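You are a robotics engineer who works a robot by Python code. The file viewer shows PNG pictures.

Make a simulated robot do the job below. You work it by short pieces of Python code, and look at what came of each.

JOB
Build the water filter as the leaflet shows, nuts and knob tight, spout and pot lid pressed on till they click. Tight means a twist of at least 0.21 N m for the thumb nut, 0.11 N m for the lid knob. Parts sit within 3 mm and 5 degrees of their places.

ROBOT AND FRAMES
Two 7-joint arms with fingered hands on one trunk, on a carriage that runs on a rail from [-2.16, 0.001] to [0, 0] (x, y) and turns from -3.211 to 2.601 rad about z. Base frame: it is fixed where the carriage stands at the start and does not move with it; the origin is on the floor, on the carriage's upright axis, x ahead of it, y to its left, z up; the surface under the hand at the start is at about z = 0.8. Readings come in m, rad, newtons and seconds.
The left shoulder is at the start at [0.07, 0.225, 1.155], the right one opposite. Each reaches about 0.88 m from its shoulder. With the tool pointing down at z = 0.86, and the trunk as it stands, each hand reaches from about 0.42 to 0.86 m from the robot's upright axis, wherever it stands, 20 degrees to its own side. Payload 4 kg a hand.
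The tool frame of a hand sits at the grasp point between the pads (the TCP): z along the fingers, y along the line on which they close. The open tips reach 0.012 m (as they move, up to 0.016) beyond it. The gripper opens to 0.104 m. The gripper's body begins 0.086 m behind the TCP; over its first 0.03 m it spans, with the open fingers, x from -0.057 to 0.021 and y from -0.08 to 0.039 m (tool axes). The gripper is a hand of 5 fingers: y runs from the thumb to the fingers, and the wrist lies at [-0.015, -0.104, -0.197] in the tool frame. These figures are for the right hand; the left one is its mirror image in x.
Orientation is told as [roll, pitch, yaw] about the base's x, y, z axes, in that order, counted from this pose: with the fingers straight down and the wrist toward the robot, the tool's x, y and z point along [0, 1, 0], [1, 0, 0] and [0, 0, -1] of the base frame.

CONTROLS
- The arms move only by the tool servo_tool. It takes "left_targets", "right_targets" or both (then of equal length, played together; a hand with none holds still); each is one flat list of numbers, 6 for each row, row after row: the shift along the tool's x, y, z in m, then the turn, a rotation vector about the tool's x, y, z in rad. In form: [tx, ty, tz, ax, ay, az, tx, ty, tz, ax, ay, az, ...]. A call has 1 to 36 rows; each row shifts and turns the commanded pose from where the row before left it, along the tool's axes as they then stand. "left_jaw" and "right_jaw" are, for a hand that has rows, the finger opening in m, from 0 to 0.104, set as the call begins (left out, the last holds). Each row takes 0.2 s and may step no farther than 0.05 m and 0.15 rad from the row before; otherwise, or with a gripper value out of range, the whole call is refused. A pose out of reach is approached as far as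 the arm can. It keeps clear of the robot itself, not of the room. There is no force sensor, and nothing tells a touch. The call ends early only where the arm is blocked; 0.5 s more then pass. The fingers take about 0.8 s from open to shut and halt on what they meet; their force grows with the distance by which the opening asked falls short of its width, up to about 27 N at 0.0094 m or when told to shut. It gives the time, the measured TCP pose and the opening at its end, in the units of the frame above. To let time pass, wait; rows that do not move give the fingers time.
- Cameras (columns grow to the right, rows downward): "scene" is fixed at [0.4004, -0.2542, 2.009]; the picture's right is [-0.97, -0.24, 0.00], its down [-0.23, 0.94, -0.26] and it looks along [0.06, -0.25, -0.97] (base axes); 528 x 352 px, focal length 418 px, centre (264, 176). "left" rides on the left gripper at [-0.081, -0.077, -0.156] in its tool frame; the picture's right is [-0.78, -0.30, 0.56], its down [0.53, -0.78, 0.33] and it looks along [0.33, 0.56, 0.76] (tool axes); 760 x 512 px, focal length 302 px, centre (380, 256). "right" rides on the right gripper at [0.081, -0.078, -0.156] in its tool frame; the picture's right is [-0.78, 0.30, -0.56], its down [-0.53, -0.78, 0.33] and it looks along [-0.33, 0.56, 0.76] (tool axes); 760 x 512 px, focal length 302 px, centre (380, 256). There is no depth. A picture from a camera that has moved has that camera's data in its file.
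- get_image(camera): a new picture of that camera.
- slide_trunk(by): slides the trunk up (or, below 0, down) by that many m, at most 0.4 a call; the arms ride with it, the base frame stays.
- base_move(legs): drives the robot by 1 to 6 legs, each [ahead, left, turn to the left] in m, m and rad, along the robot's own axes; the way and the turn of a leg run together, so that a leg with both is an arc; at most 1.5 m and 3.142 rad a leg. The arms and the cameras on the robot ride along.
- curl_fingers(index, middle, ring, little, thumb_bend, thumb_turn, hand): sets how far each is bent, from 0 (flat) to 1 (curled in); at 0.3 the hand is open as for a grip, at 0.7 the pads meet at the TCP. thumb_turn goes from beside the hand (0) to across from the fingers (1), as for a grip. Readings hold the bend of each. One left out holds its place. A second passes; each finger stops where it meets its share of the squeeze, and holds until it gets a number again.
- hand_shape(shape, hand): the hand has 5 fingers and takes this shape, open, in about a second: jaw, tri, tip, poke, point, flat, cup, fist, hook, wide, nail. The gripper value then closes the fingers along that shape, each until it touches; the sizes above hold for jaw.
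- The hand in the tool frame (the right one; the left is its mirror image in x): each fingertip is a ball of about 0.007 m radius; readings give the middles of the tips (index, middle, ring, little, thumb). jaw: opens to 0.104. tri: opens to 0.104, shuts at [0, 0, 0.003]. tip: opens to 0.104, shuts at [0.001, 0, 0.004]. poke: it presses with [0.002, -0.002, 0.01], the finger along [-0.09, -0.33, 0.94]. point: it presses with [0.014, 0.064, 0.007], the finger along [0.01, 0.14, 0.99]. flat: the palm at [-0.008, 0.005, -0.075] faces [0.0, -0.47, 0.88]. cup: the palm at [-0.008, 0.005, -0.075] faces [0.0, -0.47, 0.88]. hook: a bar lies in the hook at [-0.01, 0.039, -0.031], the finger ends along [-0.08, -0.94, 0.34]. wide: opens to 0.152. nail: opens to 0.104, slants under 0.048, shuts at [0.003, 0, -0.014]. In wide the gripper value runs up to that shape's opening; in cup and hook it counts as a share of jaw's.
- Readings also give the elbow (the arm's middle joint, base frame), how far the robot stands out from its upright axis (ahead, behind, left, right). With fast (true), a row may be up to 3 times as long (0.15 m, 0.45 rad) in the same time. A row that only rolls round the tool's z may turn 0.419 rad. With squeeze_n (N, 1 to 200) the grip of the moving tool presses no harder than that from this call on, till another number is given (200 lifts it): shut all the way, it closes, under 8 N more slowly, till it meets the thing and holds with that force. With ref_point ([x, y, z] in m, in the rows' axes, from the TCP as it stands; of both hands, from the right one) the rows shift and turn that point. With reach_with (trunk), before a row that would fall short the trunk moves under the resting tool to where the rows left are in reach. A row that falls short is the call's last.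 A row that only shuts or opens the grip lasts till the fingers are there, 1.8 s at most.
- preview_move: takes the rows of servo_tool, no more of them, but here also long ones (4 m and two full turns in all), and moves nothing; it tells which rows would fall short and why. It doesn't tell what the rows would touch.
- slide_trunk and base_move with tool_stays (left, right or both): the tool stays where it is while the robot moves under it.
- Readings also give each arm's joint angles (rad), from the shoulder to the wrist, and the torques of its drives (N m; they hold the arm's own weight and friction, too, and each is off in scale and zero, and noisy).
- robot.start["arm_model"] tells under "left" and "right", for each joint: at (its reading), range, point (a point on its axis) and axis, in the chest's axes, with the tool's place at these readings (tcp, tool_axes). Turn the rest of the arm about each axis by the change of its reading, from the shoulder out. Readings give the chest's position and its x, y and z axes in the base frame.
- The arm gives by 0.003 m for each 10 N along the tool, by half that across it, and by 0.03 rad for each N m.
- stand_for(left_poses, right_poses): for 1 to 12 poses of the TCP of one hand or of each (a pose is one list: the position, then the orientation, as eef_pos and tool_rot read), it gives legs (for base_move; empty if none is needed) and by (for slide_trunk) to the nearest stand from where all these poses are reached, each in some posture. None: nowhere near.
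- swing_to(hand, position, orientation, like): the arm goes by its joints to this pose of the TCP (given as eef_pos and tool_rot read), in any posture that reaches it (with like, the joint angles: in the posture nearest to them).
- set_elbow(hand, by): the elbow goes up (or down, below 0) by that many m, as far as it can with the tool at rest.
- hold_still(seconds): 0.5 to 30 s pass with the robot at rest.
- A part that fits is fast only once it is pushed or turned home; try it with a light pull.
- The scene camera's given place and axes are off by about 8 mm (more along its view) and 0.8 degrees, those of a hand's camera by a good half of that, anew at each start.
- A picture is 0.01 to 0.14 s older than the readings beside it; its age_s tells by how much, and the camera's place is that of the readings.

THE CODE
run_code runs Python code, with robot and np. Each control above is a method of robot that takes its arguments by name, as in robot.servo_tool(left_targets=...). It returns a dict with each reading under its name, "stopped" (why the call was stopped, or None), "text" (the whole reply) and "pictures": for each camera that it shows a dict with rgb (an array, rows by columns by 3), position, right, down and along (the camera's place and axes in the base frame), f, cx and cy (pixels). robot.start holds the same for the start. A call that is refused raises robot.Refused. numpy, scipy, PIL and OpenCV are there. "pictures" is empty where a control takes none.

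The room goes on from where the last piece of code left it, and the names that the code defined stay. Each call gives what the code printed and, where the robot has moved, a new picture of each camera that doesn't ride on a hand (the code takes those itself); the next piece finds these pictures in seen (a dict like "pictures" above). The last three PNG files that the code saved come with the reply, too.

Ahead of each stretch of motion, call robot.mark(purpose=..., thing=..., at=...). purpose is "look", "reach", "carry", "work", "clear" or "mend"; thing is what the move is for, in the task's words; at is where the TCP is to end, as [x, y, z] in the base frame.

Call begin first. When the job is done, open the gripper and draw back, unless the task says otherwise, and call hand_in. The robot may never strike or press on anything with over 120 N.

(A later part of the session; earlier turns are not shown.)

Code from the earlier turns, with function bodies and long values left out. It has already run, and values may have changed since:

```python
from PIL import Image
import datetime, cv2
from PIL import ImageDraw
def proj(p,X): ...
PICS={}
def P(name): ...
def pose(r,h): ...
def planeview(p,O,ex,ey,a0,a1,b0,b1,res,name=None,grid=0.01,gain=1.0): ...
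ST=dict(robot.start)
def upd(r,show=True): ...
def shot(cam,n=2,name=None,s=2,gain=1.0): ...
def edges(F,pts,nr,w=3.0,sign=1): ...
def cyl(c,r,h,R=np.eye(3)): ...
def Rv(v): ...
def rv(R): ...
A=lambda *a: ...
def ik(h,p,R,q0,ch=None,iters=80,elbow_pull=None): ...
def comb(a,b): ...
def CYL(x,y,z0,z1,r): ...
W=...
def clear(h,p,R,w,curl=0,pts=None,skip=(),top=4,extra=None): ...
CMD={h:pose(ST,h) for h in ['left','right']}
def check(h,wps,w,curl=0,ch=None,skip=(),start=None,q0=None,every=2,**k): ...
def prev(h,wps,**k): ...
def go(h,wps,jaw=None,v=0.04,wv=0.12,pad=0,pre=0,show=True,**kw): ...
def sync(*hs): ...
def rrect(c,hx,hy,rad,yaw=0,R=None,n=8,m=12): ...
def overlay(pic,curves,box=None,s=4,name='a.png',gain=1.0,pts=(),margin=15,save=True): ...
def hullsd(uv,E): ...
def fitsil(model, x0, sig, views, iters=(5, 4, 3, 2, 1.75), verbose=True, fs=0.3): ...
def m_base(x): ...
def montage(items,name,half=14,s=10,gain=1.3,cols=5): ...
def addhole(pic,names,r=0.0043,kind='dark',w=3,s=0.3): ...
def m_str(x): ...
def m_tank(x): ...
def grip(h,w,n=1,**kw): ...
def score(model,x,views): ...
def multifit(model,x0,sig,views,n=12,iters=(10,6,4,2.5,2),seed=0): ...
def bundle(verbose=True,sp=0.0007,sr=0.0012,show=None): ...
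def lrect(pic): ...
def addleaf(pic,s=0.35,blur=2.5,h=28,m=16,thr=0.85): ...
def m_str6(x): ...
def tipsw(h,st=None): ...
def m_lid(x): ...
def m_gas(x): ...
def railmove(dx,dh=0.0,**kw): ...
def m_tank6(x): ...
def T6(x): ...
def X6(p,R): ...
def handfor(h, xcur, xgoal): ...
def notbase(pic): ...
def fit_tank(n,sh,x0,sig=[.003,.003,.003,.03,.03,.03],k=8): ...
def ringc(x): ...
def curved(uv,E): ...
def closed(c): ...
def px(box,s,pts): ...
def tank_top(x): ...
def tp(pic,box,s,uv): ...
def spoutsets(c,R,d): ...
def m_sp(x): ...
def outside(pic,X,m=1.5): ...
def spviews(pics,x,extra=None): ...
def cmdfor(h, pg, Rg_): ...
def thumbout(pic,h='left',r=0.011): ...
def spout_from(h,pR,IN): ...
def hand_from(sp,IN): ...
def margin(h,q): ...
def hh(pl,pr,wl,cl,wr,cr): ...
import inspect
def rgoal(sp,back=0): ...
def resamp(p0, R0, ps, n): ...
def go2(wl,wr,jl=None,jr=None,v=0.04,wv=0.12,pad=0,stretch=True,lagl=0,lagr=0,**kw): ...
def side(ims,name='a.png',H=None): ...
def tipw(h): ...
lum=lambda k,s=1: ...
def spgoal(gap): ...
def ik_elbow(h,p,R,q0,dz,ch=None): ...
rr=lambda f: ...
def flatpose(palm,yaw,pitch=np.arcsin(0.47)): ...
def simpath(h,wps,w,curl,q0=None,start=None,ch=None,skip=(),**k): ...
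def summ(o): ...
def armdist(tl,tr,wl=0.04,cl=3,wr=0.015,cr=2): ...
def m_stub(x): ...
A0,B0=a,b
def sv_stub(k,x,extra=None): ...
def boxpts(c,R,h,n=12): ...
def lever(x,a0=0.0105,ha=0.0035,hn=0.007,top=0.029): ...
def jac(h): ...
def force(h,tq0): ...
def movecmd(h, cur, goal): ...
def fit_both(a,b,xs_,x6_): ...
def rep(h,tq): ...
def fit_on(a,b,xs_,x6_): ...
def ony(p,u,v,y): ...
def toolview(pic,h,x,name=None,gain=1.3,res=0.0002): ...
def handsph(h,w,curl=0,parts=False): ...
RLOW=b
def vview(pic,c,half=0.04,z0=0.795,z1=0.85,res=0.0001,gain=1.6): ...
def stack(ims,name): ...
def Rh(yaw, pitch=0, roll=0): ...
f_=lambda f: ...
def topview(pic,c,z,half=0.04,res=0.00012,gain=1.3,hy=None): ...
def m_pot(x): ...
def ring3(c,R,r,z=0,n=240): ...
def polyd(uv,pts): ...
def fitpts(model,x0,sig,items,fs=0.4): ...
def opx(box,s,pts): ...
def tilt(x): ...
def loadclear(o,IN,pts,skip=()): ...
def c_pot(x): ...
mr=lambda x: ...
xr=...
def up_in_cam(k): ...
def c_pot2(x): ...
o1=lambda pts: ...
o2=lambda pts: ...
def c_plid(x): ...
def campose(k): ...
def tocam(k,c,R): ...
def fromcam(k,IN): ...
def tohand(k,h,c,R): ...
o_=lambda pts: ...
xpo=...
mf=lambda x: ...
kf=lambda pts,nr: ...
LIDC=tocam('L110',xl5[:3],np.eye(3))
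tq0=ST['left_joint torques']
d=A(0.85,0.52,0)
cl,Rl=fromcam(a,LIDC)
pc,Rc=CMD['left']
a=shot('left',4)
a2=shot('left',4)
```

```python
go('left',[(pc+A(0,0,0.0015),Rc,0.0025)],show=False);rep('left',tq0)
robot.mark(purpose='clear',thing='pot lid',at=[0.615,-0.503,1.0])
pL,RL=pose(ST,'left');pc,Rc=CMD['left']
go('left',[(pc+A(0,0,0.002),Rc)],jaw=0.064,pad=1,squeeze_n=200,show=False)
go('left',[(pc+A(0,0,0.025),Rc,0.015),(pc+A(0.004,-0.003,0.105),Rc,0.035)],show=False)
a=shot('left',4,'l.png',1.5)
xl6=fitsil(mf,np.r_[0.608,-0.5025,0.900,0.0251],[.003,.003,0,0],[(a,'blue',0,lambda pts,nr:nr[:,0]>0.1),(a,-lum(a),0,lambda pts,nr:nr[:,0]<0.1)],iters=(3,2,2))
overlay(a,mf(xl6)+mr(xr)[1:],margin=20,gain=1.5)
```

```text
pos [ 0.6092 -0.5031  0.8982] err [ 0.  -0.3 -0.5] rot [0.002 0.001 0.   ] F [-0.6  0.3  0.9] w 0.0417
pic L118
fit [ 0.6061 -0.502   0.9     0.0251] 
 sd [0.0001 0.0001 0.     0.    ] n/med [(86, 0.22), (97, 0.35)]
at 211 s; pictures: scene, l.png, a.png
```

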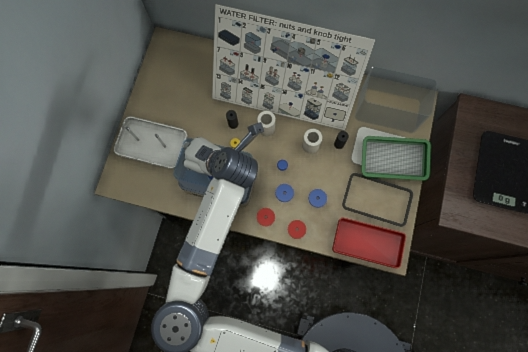

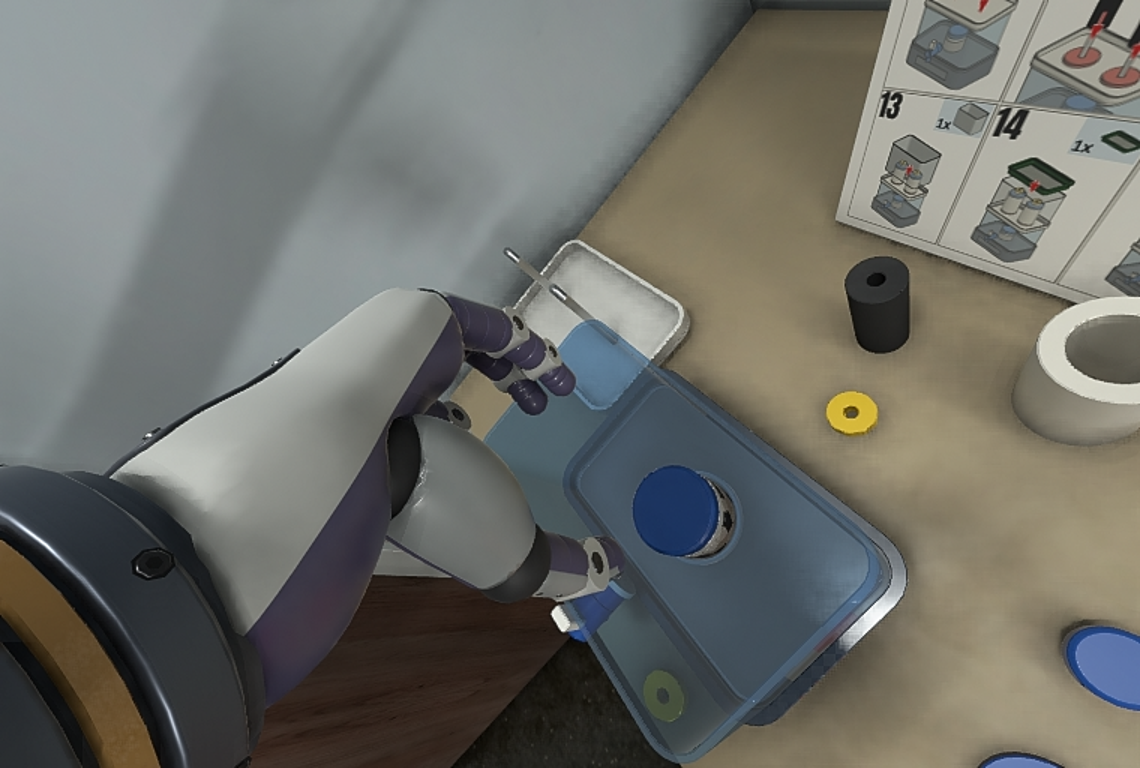

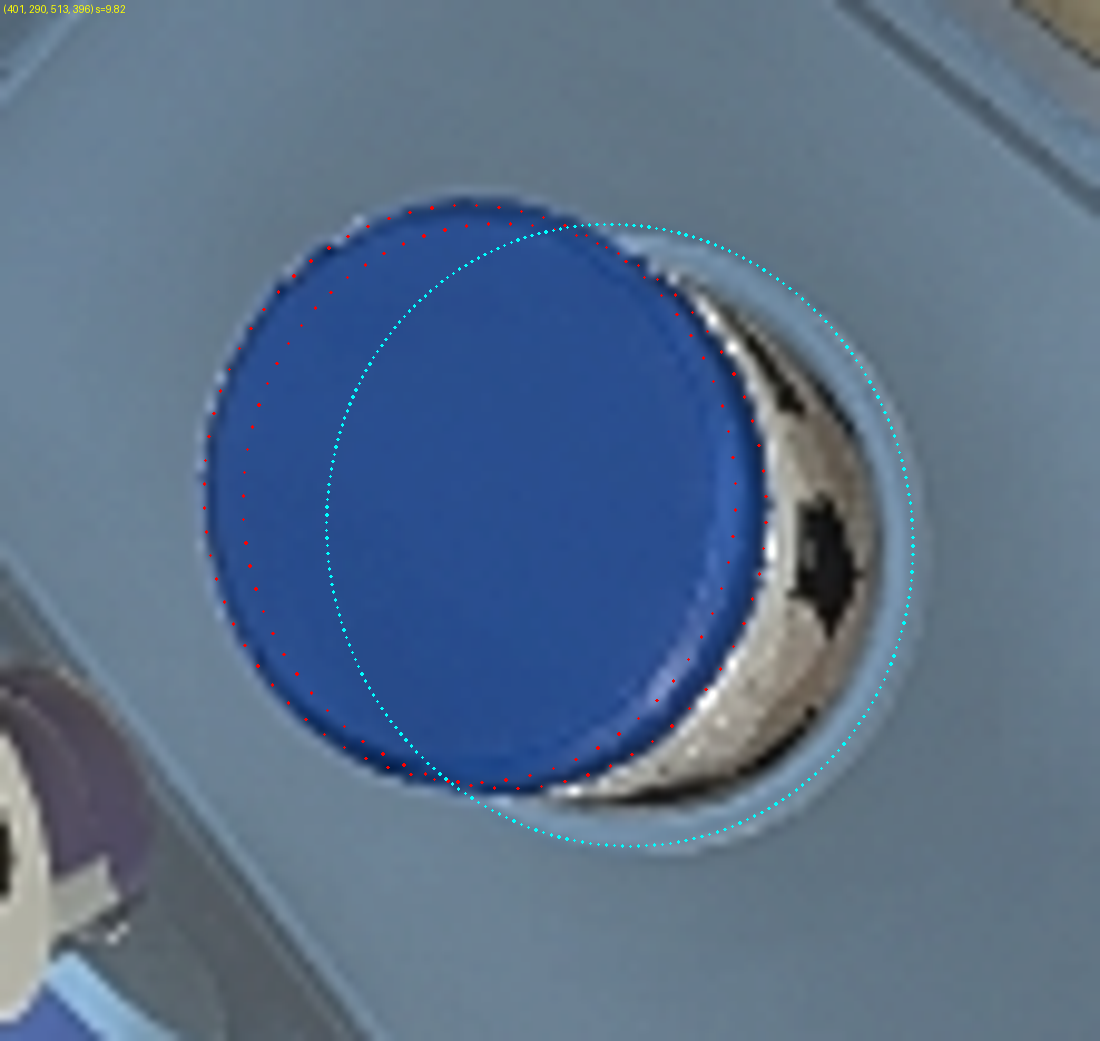

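```python
stack([planeview(P(B0),A(0,-0.494,0),A(-1,0,0),A(0,0,-1),-0.96,-0.72,-0.835,-0.795,0.00015,gain=2.2),planeview(P(RLOW),A(0,-0.494,0),A(-1,0,0),A(0,0,-1),-0.96,-0.72,-0.835,-0.795,0.00015,gain=2.2),planeview(P('L87'),A(0,-0.494,0),A(-1,0,0),A(0,0,-1),-0.96,-0.72,-0.835,-0.795,0.00015,gain=1.5)],'a.png')
def rodview(pic,c,z0=0.805,z1=0.925,gain=1.2,res=0.00013):return vview(pic,c,half=0.014,z0=z0,z1=z1,res=res,gain=gain)
side([rodview(k,c) for c in [(0.795,-0.5574),(0.881,-0.5576)] for k in ['L99','L109','L76',B0]],'b.png')
side([topview('L109',(0.838,-0.557),0.823,half=0.115,hy=0.08,res=0.00025,gain=1.1),topview('L118',(0.838,-0.557),0.823,half=0.115,hy=0.08,res=0.00025,gain=1.1)],'c.png')
```

```text
at 211 s; pictures: a.png, b.png, c.png
```

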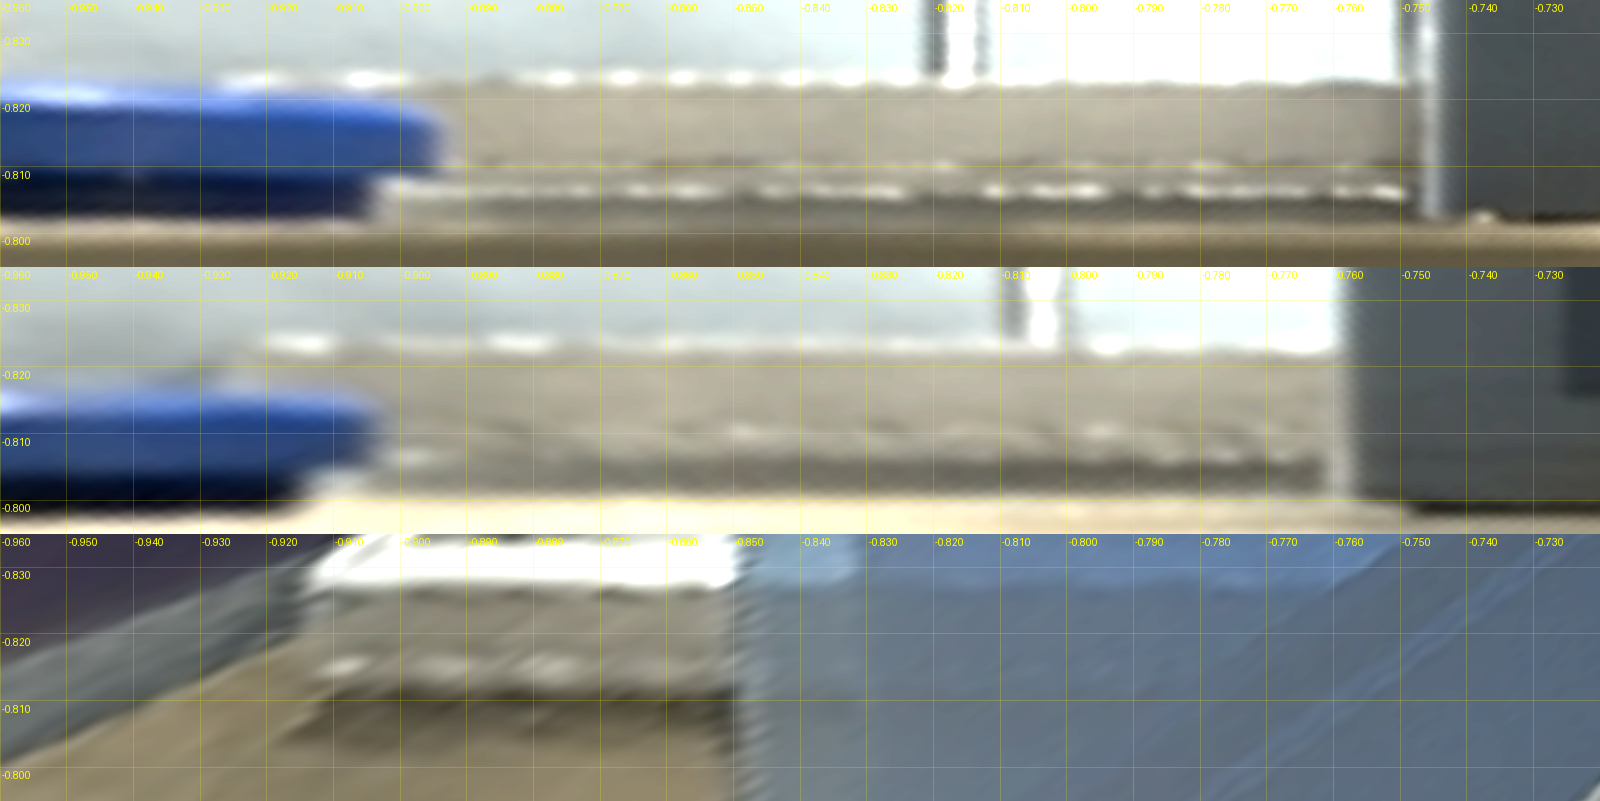

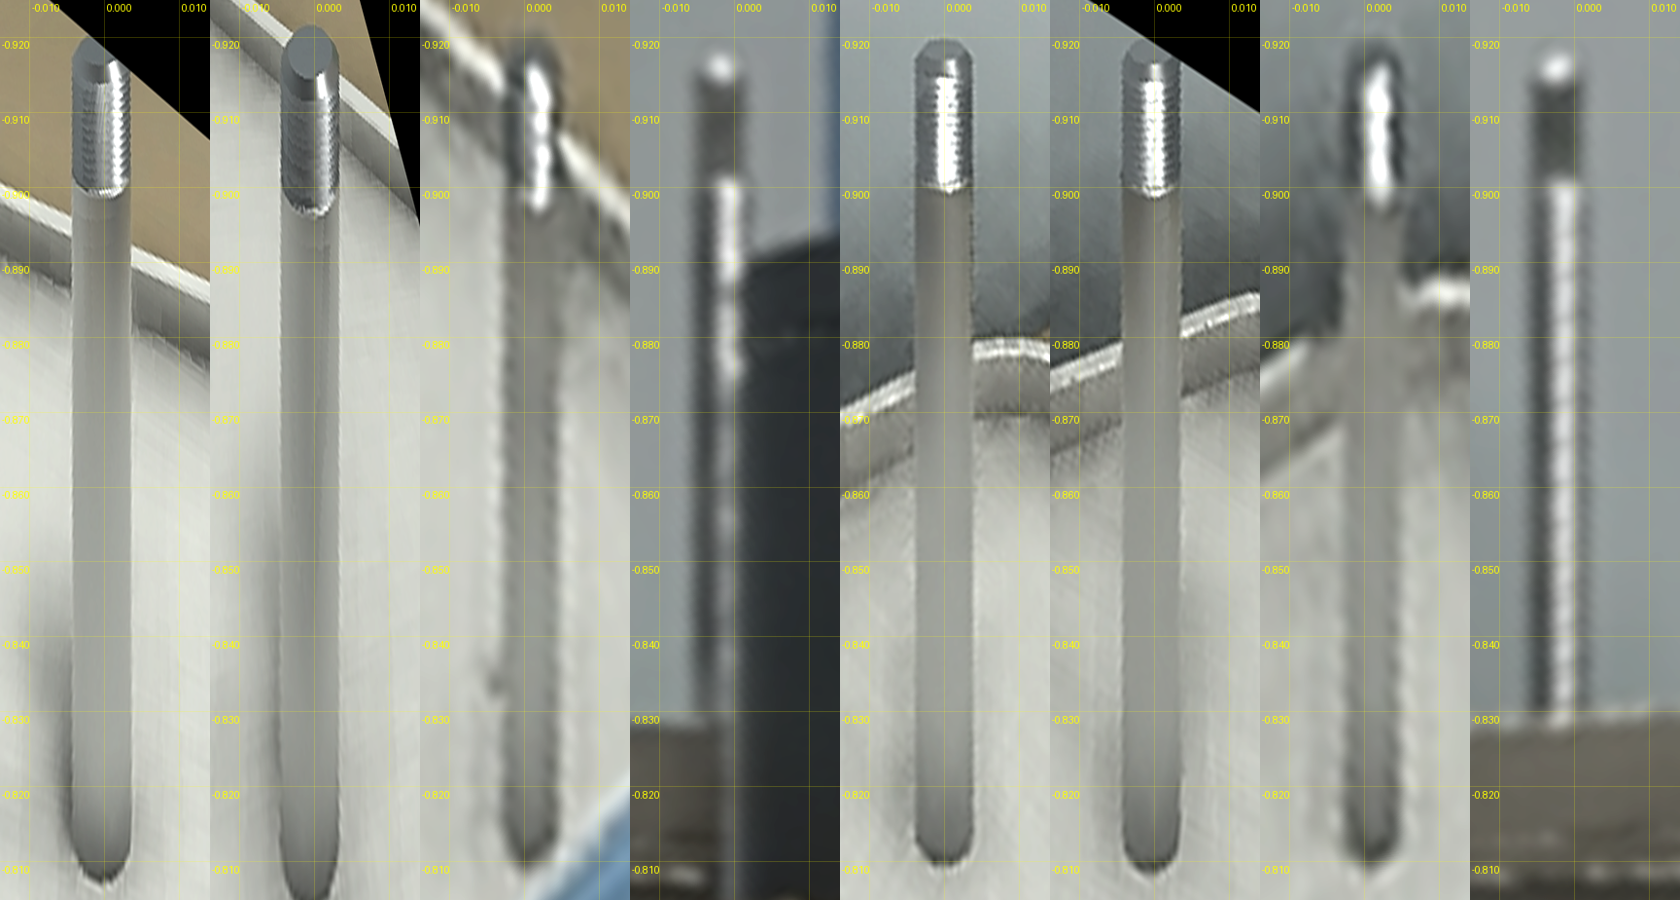

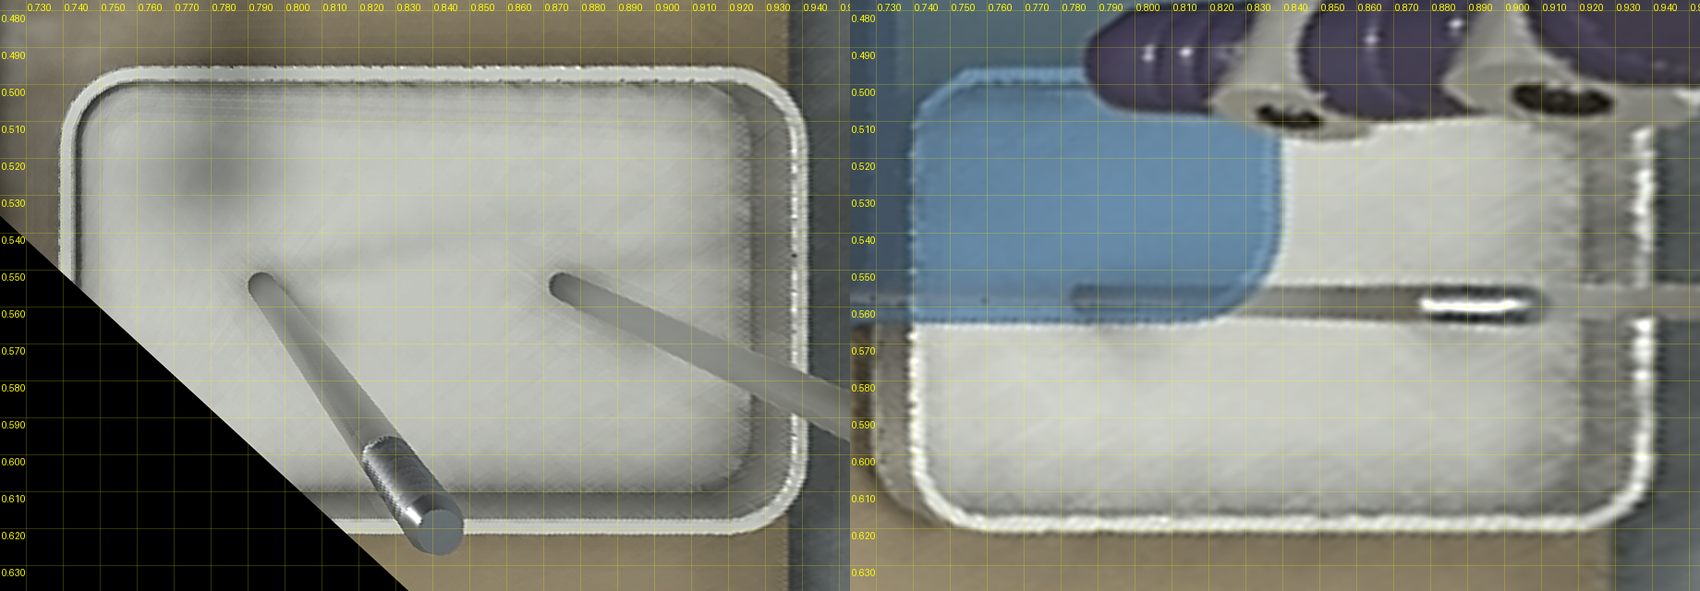

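```python
def strips(pics,z,c,hx,hy,wid=0.012,res=0.00008,gain=1.4,name='a.png'):
    # for each picture four short pieces of a level rectangle: -x end, +x end, front, rear
    rows=[]
    for k in pics:
        p=P(k);ims=[]
        for (cx,cy,ax) in [(c[0]-hx,c[1],0),(c[0]+hx,c[1],0),(c[0]-0.05,c[1]+hy,1),(c[0]+0.05,c[1]+hy,1),(c[0]-0.05,c[1]-hy,1),(c[0]+0.05,c[1]-hy,1)]:
            ex=A(1,0,0) if ax==0 else A(0,1,0);ey=A(0,1,0) if ax==0 else A(1,0,0)
            im=planeview(p,A(cx,cy,z),ex,ey,-wid,wid,-0.02,0.02,res,gain=gain,grid=0)
            arr=np.asarray(im).astype(float).mean(0,keepdims=True).repeat(60,0).astype(np.uint8);im=Image.fromarray(arr);d=ImageDraw.Draw(im)
            for t in range(-int(wid*1000)+2,int(wid*1000),2):
                u=(t/1000+wid)/res;d.line([(u,48 if t else 35),(u,60)],fill='yellow' if t else 'red')
            d.text((2,2),k,fill='white');ims.append(im)
        o=Image.new('RGB',(sum(i.width+4 for i in ims),62));x_=0
        for i in ims:o.paste(i,(x_,0));x_+=i.width+4
        rows.append(o)
    stack(rows,name)
TP=['L68','L76','L95','L98','L108','L118','L80']
strips(TP,0.959,(0.6083,-0.5025),0.0935,0.0555,wid=0.011)
for k in TP:print(k,P(k)['position'])
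```

```text
L68 [ 0.4541 -0.3347  1.2584]
L76 [ 0.546  -0.3272  1.2294]
L95 [ 0.5045 -0.3863  1.1061]
L98 [ 0.5517 -0.4206  1.1508]
L108 [ 0.4918 -0.5579  1.1382]
L118 [ 0.5052 -0.553   1.1578]
L80 [ 0.5058 -0.39    1.0206]
at 211 s; pictures: a.png
```

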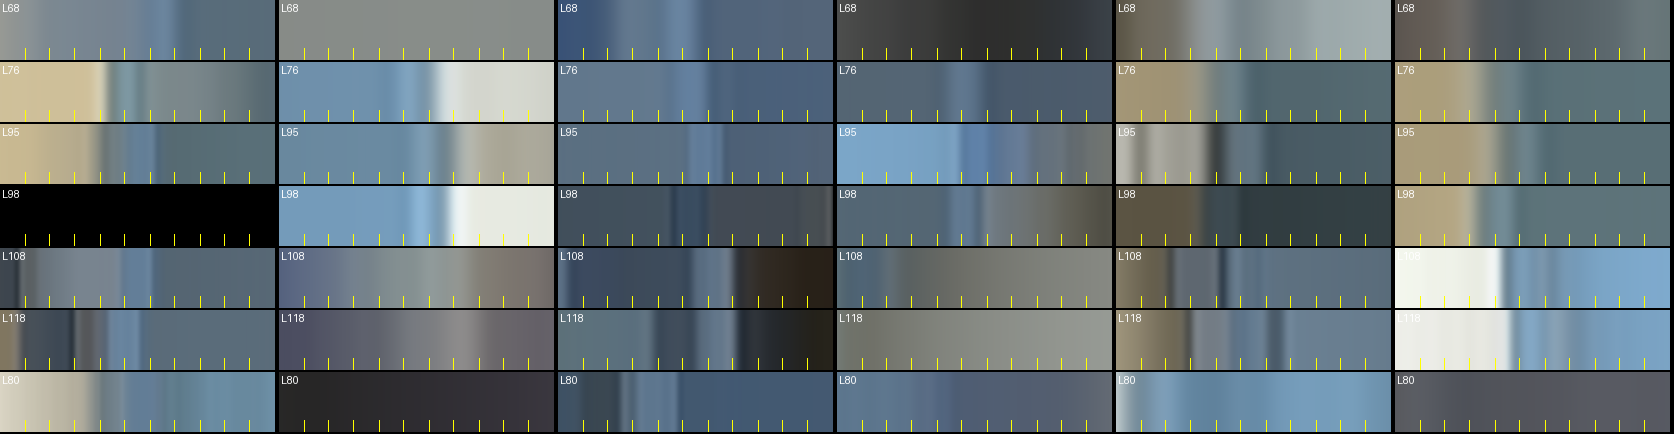

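```python
TK=A(0.6083,-0.5027,0.9605)
ROD1=A(0.7959,-0.5576,0.918);ROD2=A(0.8828,-0.5576,0.918);PC=(ROD1+ROD2)/2
W['rod1']=CYL(ROD1[0],ROD1[1],0.81,0.918,0.004);W['rod2']=CYL(ROD2[0],ROD2[1],0.81,0.918,0.004);W.pop('plid')
for pit,rol in[(0.15,-0.15),(0.12,-0.22),(0.18,-0.1)]:
    Rg=Rh(0,pit,rol);g=(A(PC[0]-0.002,PC[1],0.904)-(Rg@A(0,0,0.003))*A(1,1,0),Rg)
    q2,ep,er,pts=ik('left',*g,ST['left_joint angles']);print(pit,rol,q2.round(2),round(ep,4),clear('left',*g,0.104,2,pts,(),5))
Rg=Rh(0,0.13,-0.2);g=(A(PC[0]-0.002,PC[1],0.904)-(Rg@A(0,0,0.003))*A(1,1,0),Rg)
wp=[(A(0.72,-0.53,1.01),Rv(0.6*rv(Rg@CMD['left'][1].T))@CMD['left'][1]),(A(0.80,-0.553,0.985),Rg),(g[0]+A(0,0,0.04),Rg,0.03)]
o=simpath('left',wp,0.104,2);summ(o);prev('left',wp+[g])
robot.mark(purpose='reach',thing='plate with the two rods',at=[float(v) for v in g[0]])
go('left',wp,jaw=0.104)
a=shot('left',4,'l.png',1.5);print(ST['left_fingertips'])
```

```text
0.15 -0.15 [ 1.39  1.45 -1.61  0.65  1.02 -0.94  1.33] 0.0 [(1, 'index', 'rod2'), (5, 'middle', 'rod2'), (6, 'thumb', 'rod1'), (35, 'ring', 'rod2'), (42, 'ring', 'rod1')]
0.12 -0.22 [ 1.41  1.49 -1.65  0.69  1.08 -0.89  1.35] 0.0 [(1, 'index', 'rod2'), (6, 'middle', 'rod2'), (6, 'thumb', 'rod1'), (34, 'ring', 'rod2'), (44, 'ring', 'rod1')]
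0.18 -0.1 [ 1.38  1.42 -1.6   0.63  0.96 -0.98  1.33] 0.0001 [(2, 'index', 'rod2'), (5, 'middle', 'rod2'), (6, 'thumb', 'rod1'), (35, 'ring', 'rod2'), (41, 'ring', 'rod1')]
n 8 min clear (15, 'thumb', 'rod1') maxerr 0.0 max dq 0.15 q4max 1.61 end q [ 1.42  1.5  -1.47  0.71  0.96 -1.01  1.27] el [ 0.52 -0.24  1.13] min el z 1.131
every row is in reach
left fingertips at the last pose, as now bent (base frame): [[0.875, -0.566, 0.906], [0.876, -0.548, 0.902], [0.823, -0.521, 0.951], [0.821, -0.509, 0.955], [0.797, -0.557, 0.895]]
left t 212.7 pos [ 0.8369 -0.5563  0.9412] err mm [-0.1  0.7 -2.8] rot err [ 0.001  0.004 -0.005] w 0.1034 
  q [1.361, 1.501, -1.405, 0.688, 0.965, -1.002, 1.248] el [0.5193, -0.2448, 1.1285] chest z 1.1359 
  tq [5.91, 5.28, 3.68, -0.5, -0.74, 0.35, 0.03]
pic L119
[[-0.0088, 0.0595, 0.0029], [0.009, 0.0595, 0.0034], [0.0249, -0.0077, -0.0548], [0.036, -0.0086, -0.062], [0.0008, -0.058, 0.0017]]
at 213 s; pictures: scene, l.png
```

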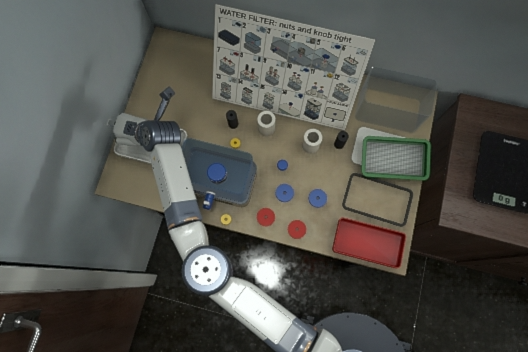

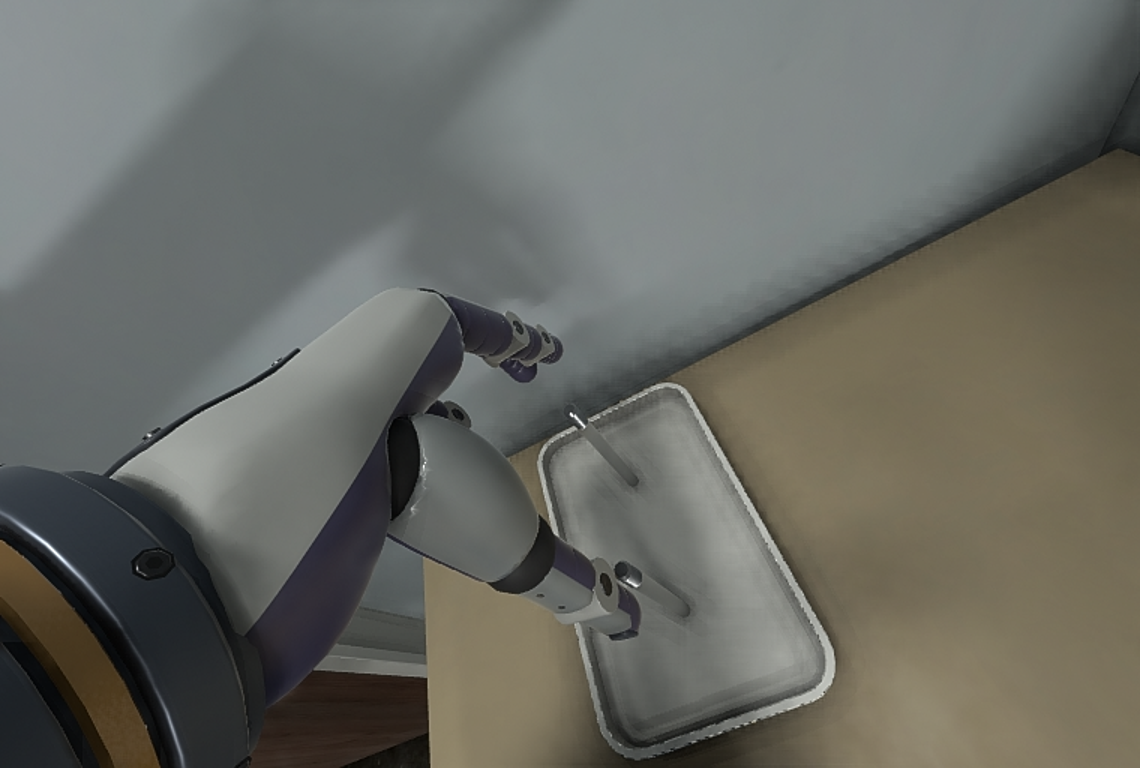

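```python
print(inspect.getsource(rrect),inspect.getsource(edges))
def handmask(pic,hs=None,m=4):
    st=PICS[pic]['st'];p=P(pic);mask=np.zeros(p['rgb'].shape[:2],np.uint8)
    for h in hs or [PICS[pic]['cam']]:
        pp,R=pose(st,h);tips=np.array(st[h+'_fingertips']);w=max(0.0,tips[0,1]-tips[4,1]-0.014);curl=int((tips[1:4,2]<-0.04).sum())
        for k,v in handsph(h,w,curl).items():
            if k=='cam' and h==p['cam']:continue
            X=v[:,:3]@R.T+pp;z=(X-p['position'])@p['along'];uv=proj(p,X)
            for (u,vv),r,zz in zip(uv,v[:,3],z):
                if zz>0.03:cv2.circle(mask,(int(u),int(vv)),int(p['f']*r/zz*1.1+m),1,-1)
    def f(pts,nr=None):
        u=np.clip(pts[:,0].astype(int),0,mask.shape[1]-1);v=np.clip(pts[:,1].astype(int),0,mask.shape[0]-1)
        return (mask[v,u]==0)&(pts[:,0]>3)&(pts[:,1]>3)&(pts[:,0]<mask.shape[1]-4)&(pts[:,1]<mask.shape[0]-4)
    return f
def rr3(c,R,hx,hy,r,z=0,n=10,m=14):
    o=[]
    for k,(sx,sy) in enumerate([(1,1),(-1,1),(-1,-1),(1,-1)]):
        t=np.linspace(0,np.pi/2,n)+k*np.pi/2;o.append(np.c_[sx*(hx-r)+r*np.cos(t),sy*(hy-r)+r*np.sin(t)])
    Q=[]
    for k in range(4):Q+= [o[k],np.linspace(o[k][-1],o[(k+1)%4][0],m)[1:-1]]
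    Q=np.vstack(Q+[o[0][:1]]);return c+np.c_[Q,np.full(len(Q),z)]@R.T
PL=dict(hx=0.1005,hy=0.063,r=0.022,t=0.003,s=0.0435)
def m_plate(x):
    c,R=T6(x[:6]);d=dict(zip(PL,x[6:])) if len(x)>6 else PL
    return [rr3(c,R,d['hx'],d['hy'],d['r']),rr3(c,R,d['hx']-d['t'],d['hy']-d['t'],d['r']-d['t'])]+[cyl(c+R@A(sg*d['s'],0,0.039),0.00385,0.078,R) for sg in(-1,1)]
def plviews(k,x,rods=True):
    hm=handmask(k);M=m_plate(x)
    f=lambda pts,nr:hm(pts)&outside(k,M[2],3)(pts,nr)&outside(k,M[3],3)(pts,nr)
    V=[(k,'white',0,f,1),(k,'white',1,f,-1)]
    if rods:
        for i in(2,3):
            d=np.diff(proj(P(k),np.array([M[i].mean(0),M[i].mean(0)+A(0,0,0.01)])),axis=0)[0];d/=np.linalg.norm(d)
            V.append((k,'dark',i,lambda pts,nr,d=d:hm(pts)&(np.abs(nr@d)<0.3)&~outside(k,M[1],-4)(pts,nr)))
    return V
xpl=np.r_[0.8396,-0.5578,0.823,0,0,0,list(PL.values())]
xpl=fitsil(m_plate,xpl,[.002,.002,0,.02,0,0,.001,.001,.003,.001,.001],plviews(a,xpl)+plviews('L109',xpl)+plviews('L99',xpl),iters=(3,2,2))
PL=dict(zip(PL,xpl[6:]));xa=fitsil(m_plate,xpl[:6],[.002,.002,.002,.02,0.02,0.02],plviews(a,xpl),iters=(3,2,2))
xb=fitsil(m_plate,xpl[:6],[.002,.002,0,.02,0,0],plviews(a,xpl),iters=(3,2,2))
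overlay(a,m_plate(xb),gain=1.3,pts=tipw('left')[[0,1,4]])
```

```text
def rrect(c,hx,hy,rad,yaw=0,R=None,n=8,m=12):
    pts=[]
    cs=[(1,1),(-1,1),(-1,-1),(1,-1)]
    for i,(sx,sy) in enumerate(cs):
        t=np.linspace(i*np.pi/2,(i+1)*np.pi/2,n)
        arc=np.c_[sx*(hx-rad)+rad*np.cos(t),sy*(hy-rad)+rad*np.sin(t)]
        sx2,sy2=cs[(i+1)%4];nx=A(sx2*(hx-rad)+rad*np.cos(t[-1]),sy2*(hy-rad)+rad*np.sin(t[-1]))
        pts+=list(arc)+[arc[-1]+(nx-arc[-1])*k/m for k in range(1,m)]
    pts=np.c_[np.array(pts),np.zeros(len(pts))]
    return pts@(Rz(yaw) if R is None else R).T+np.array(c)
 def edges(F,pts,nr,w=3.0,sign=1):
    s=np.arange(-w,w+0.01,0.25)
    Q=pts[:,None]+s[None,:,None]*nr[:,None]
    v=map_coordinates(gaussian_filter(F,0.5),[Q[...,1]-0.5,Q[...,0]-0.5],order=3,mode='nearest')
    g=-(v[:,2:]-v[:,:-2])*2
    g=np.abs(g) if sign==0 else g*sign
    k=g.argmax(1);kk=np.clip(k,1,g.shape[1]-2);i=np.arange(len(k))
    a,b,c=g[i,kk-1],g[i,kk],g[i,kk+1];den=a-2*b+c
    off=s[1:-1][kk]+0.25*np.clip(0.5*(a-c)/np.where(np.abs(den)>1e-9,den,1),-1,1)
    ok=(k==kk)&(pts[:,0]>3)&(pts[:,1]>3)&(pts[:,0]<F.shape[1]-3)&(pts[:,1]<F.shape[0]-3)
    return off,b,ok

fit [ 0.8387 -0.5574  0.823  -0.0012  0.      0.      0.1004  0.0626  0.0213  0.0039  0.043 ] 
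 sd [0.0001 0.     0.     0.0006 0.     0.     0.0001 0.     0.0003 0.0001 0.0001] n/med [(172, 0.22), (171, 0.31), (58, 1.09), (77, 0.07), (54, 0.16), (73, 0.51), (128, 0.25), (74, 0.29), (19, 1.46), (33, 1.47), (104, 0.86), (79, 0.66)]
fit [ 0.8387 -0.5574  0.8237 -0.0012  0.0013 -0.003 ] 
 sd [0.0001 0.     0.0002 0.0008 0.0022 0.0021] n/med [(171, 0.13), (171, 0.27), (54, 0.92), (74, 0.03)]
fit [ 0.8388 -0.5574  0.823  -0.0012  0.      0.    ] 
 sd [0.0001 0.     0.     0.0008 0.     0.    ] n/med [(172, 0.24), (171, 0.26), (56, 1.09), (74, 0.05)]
at 213 s; pictures: a.png
```

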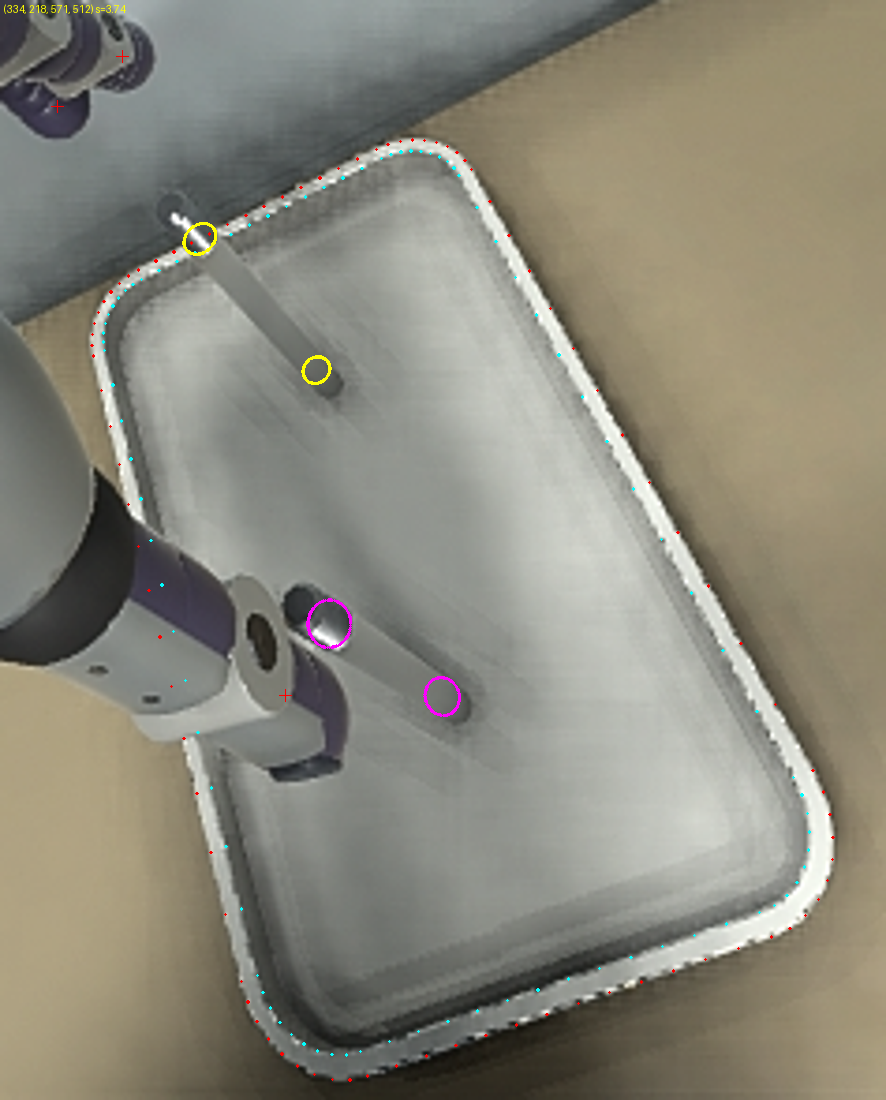

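```python
upd(robot.hand_shape(shape='tip',hand='left'),False);t=np.array(ST['left_fingertips']);print(t)
PC=A(0.8388,-0.5574,0.823)
Rg=Rh(-0.001,0.12,-0.2);mid=(t[0]+t[4])/2;mid[0]=0
g=(A(PC[0],PC[1],0.9015)-Rg@mid,Rg)
gc=cmdfor('left',*g)
go('left',[(gc[0]+A(0,0,0.024),gc[1],0.015),(gc[0],gc[1],0.008)],show=False);rep('left',ST['left_joint torques'])
a=shot('left',4)
xb=fitsil(m_plate,xb,[.002,.002,0,.02,0,0],plviews(a,xb),iters=(3,2,2))
print(tipw('left')[[0,4]]-xb[:3])
overlay(a,m_plate(xb),gain=1.3,pts=tipw('left')[[0,4]])
```

```text
[[-0.0008  0.0579  0.0015]
 [ 0.0081 -0.0034 -0.0434]
 [ 0.0249 -0.0077 -0.0548]
 [ 0.036  -0.0086 -0.062 ]
 [ 0.0008 -0.058   0.0017]]
pos [ 0.839  -0.5555  0.9048] err [-0.1  1.6 -1. ] rot [-0.     0.002 -0.004] F [-0. -0. -0.] w 0.0963
pic L120
fit [ 0.8388 -0.5576  0.823  -0.0028  0.      0.    ] 
 sd [0.     0.     0.     0.0008 0.     0.    ] n/med [(152, 0.28), (163, 0.28), (59, 1.28), (79, 0.13)]
[[ 0.0588  0.001   0.0871]
 [-0.0592  0.0015  0.073 ]]
at 218 s; pictures: scene, a.png
```

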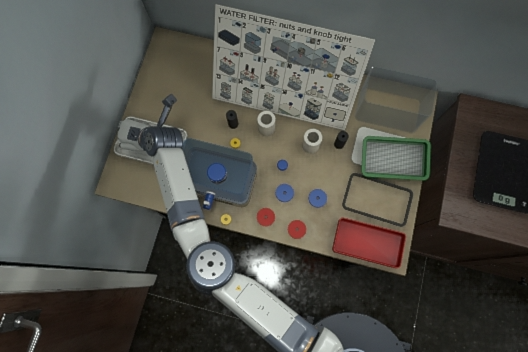

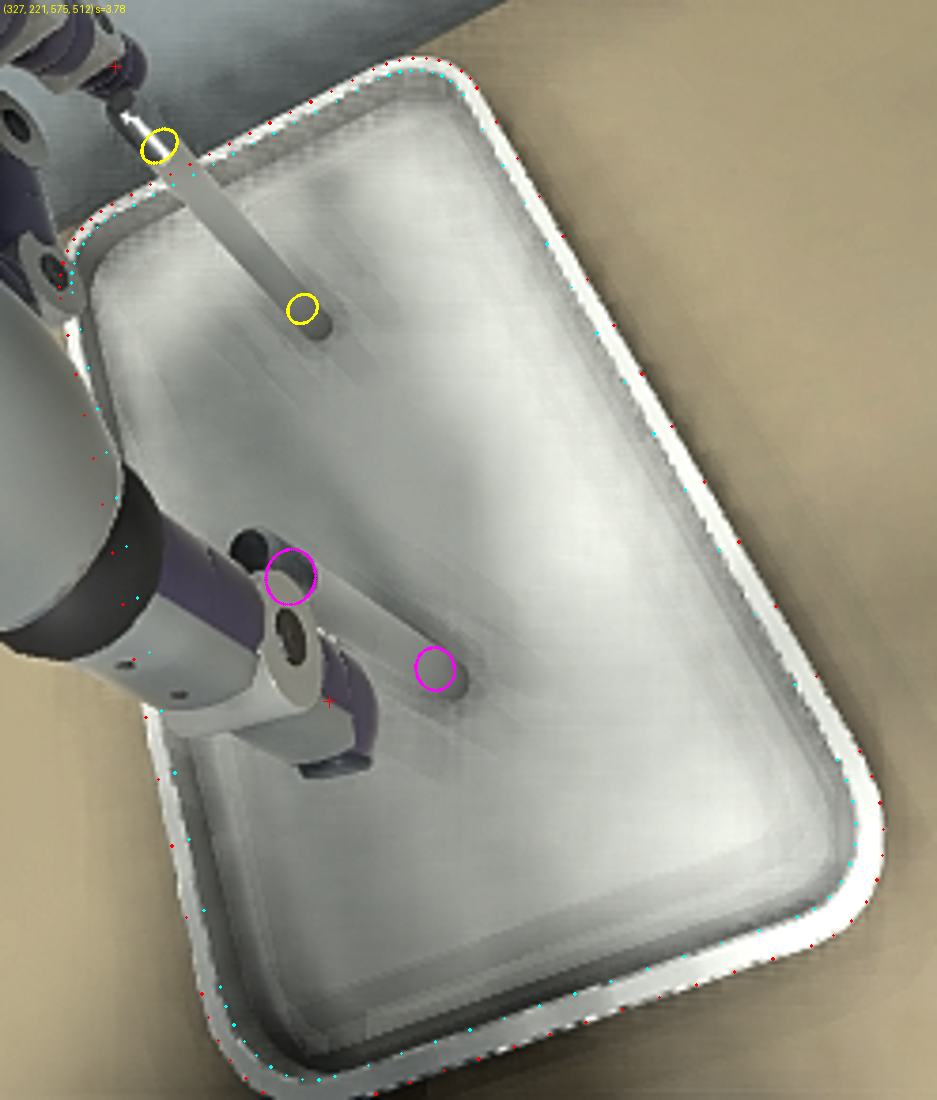

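```python
pc,Rc=CMD['left']
go('left',[(pc+A(0,-0.0022,-0.002),Rc,0.002)],show=False)
grip('left',0.0,squeeze_n=11)
a=shot('left',3)
xb=fitsil(m_plate,xb,[.002,.002,.002,.02,.03,.03],plviews(a,xb,False),iters=(4,3,2,2))
print(tipw('left')[[0,4]]-xb[:3])
overlay(a,m_plate(xb),gain=1.3,pts=tipw('left')[[0,4]])
```

```text
left t 221.8 pos [ 0.8394 -0.559   0.9038] err mm [0.3 0.3 0. ] rot err [-0.     0.002 -0.006] w 0.0891 
  q [1.253, 1.463, -1.443, 0.621, 1.058, -0.901, 1.283] el [0.517, -0.2527, 1.1229] chest z 1.1359 
  tq [6.7, 5.94, 3.54, -1.16, -0.4, 0.17, -0.05]
  tips [[-0.0013, 0.0521, 0.003], [0.009, -0.0028, -0.0537], [0.025, -0.0065, -0.0601], [0.0354, -0.0086, -0.0663], [0.0004, -0.0557, 0.0037]] [0.36, 0.96, 0.98, 0.99, 0.34, 0.98]
pic L121
fit [ 0.8378 -0.5576  0.8239  0.0068  0.0013  0.0061] 
 sd [0.0001 0.0001 0.0002 0.001  0.0024 0.0049] n/med [(147, 0.12), (159, 0.29)]
[[ 0.0536 -0.0036  0.0835]
 [-0.0533 -0.0015  0.0696]]
at 222 s; pictures: scene, a.png
```

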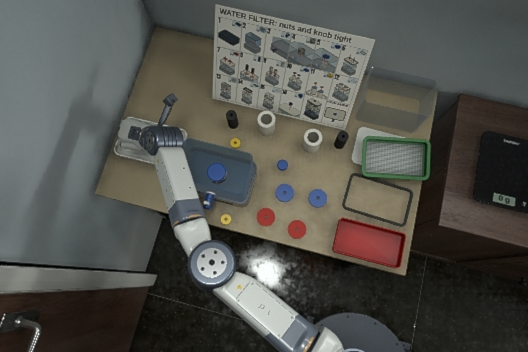

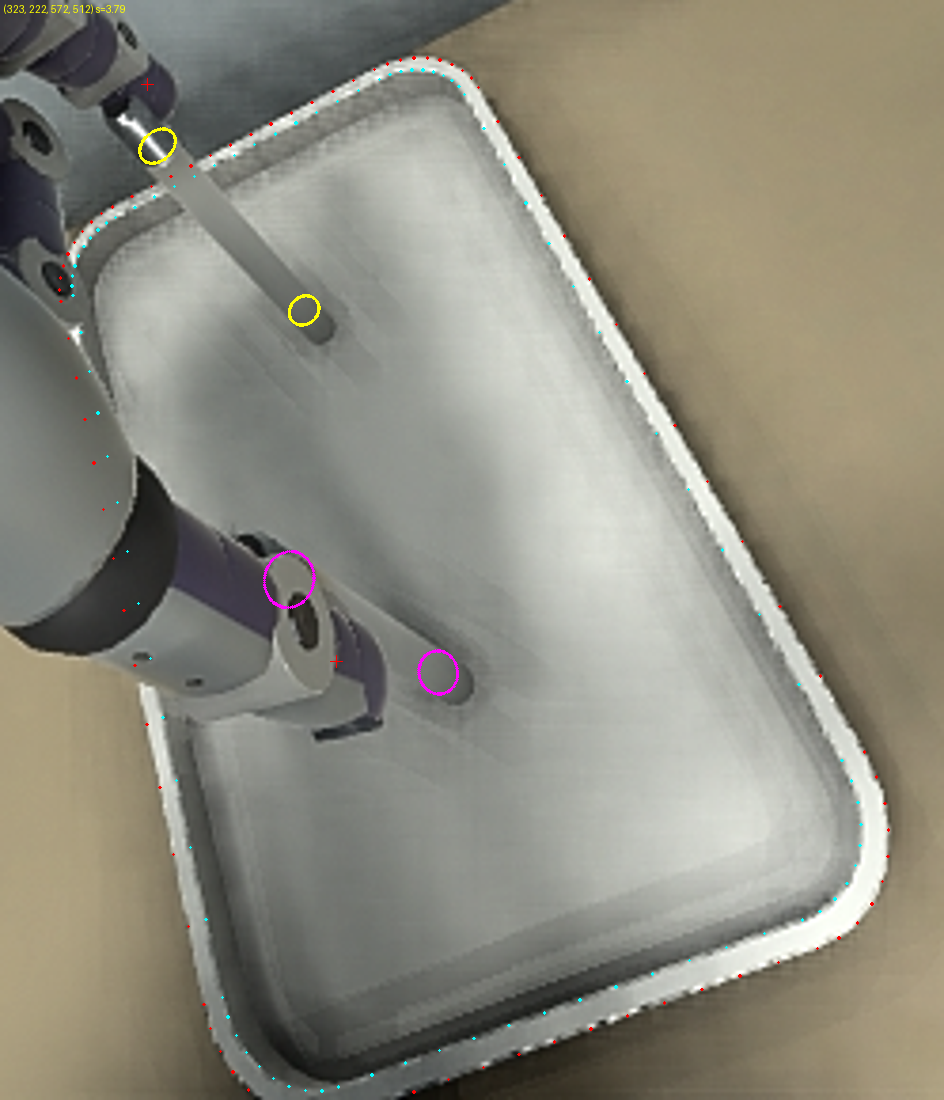

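```python
robot.mark(purpose='carry',thing='plate with the two rods',at=[0.609,-0.503,1.058])
pc,Rc=CMD['left'];INPL=tocam(a,*T6(xb))
go('left',[(pc+A(0,0,0.006),Rc,0.003),(pc+A(-0.002,0,0.022),Rc,0.008)],show=False)
a=shot('left',3)
xb=X6(*fromcam(a,INPL));print(xb)
xb=fitsil(m_plate,xb,[.003,.003,.003,.03,.05,.05],plviews(a,xb,False),iters=(6,4,3,2,2))
print(tipw('left')[[0,4]]-xb[:3],ST['left_fingertips'])
overlay(a,m_plate(xb),gain=1.3,pts=tipw('left')[[0,4]])
```

```text
pic L122
[ 0.8374 -0.5572  0.8459  0.0098  0.0021  0.0061]
fit [ 0.8378 -0.5582  0.8453  0.0121 -0.0031 -0.0065] 
 sd [0.0001 0.0001 0.0002 0.001  0.0026 0.005 ] n/med [(140, 0.15), (166, 0.25)]
[[ 0.0509 -0.0001  0.0817]
 [-0.0548  0.0007  0.0682]] [[-0.0003, 0.0508, 0.003], [0.0093, -0.0022, -0.0584], [0.0243, -0.0054, -0.0653], [0.0373, -0.0064, -0.0698], [0.0004, -0.0557, 0.0037]]
at 223 s; pictures: scene, a.png
```

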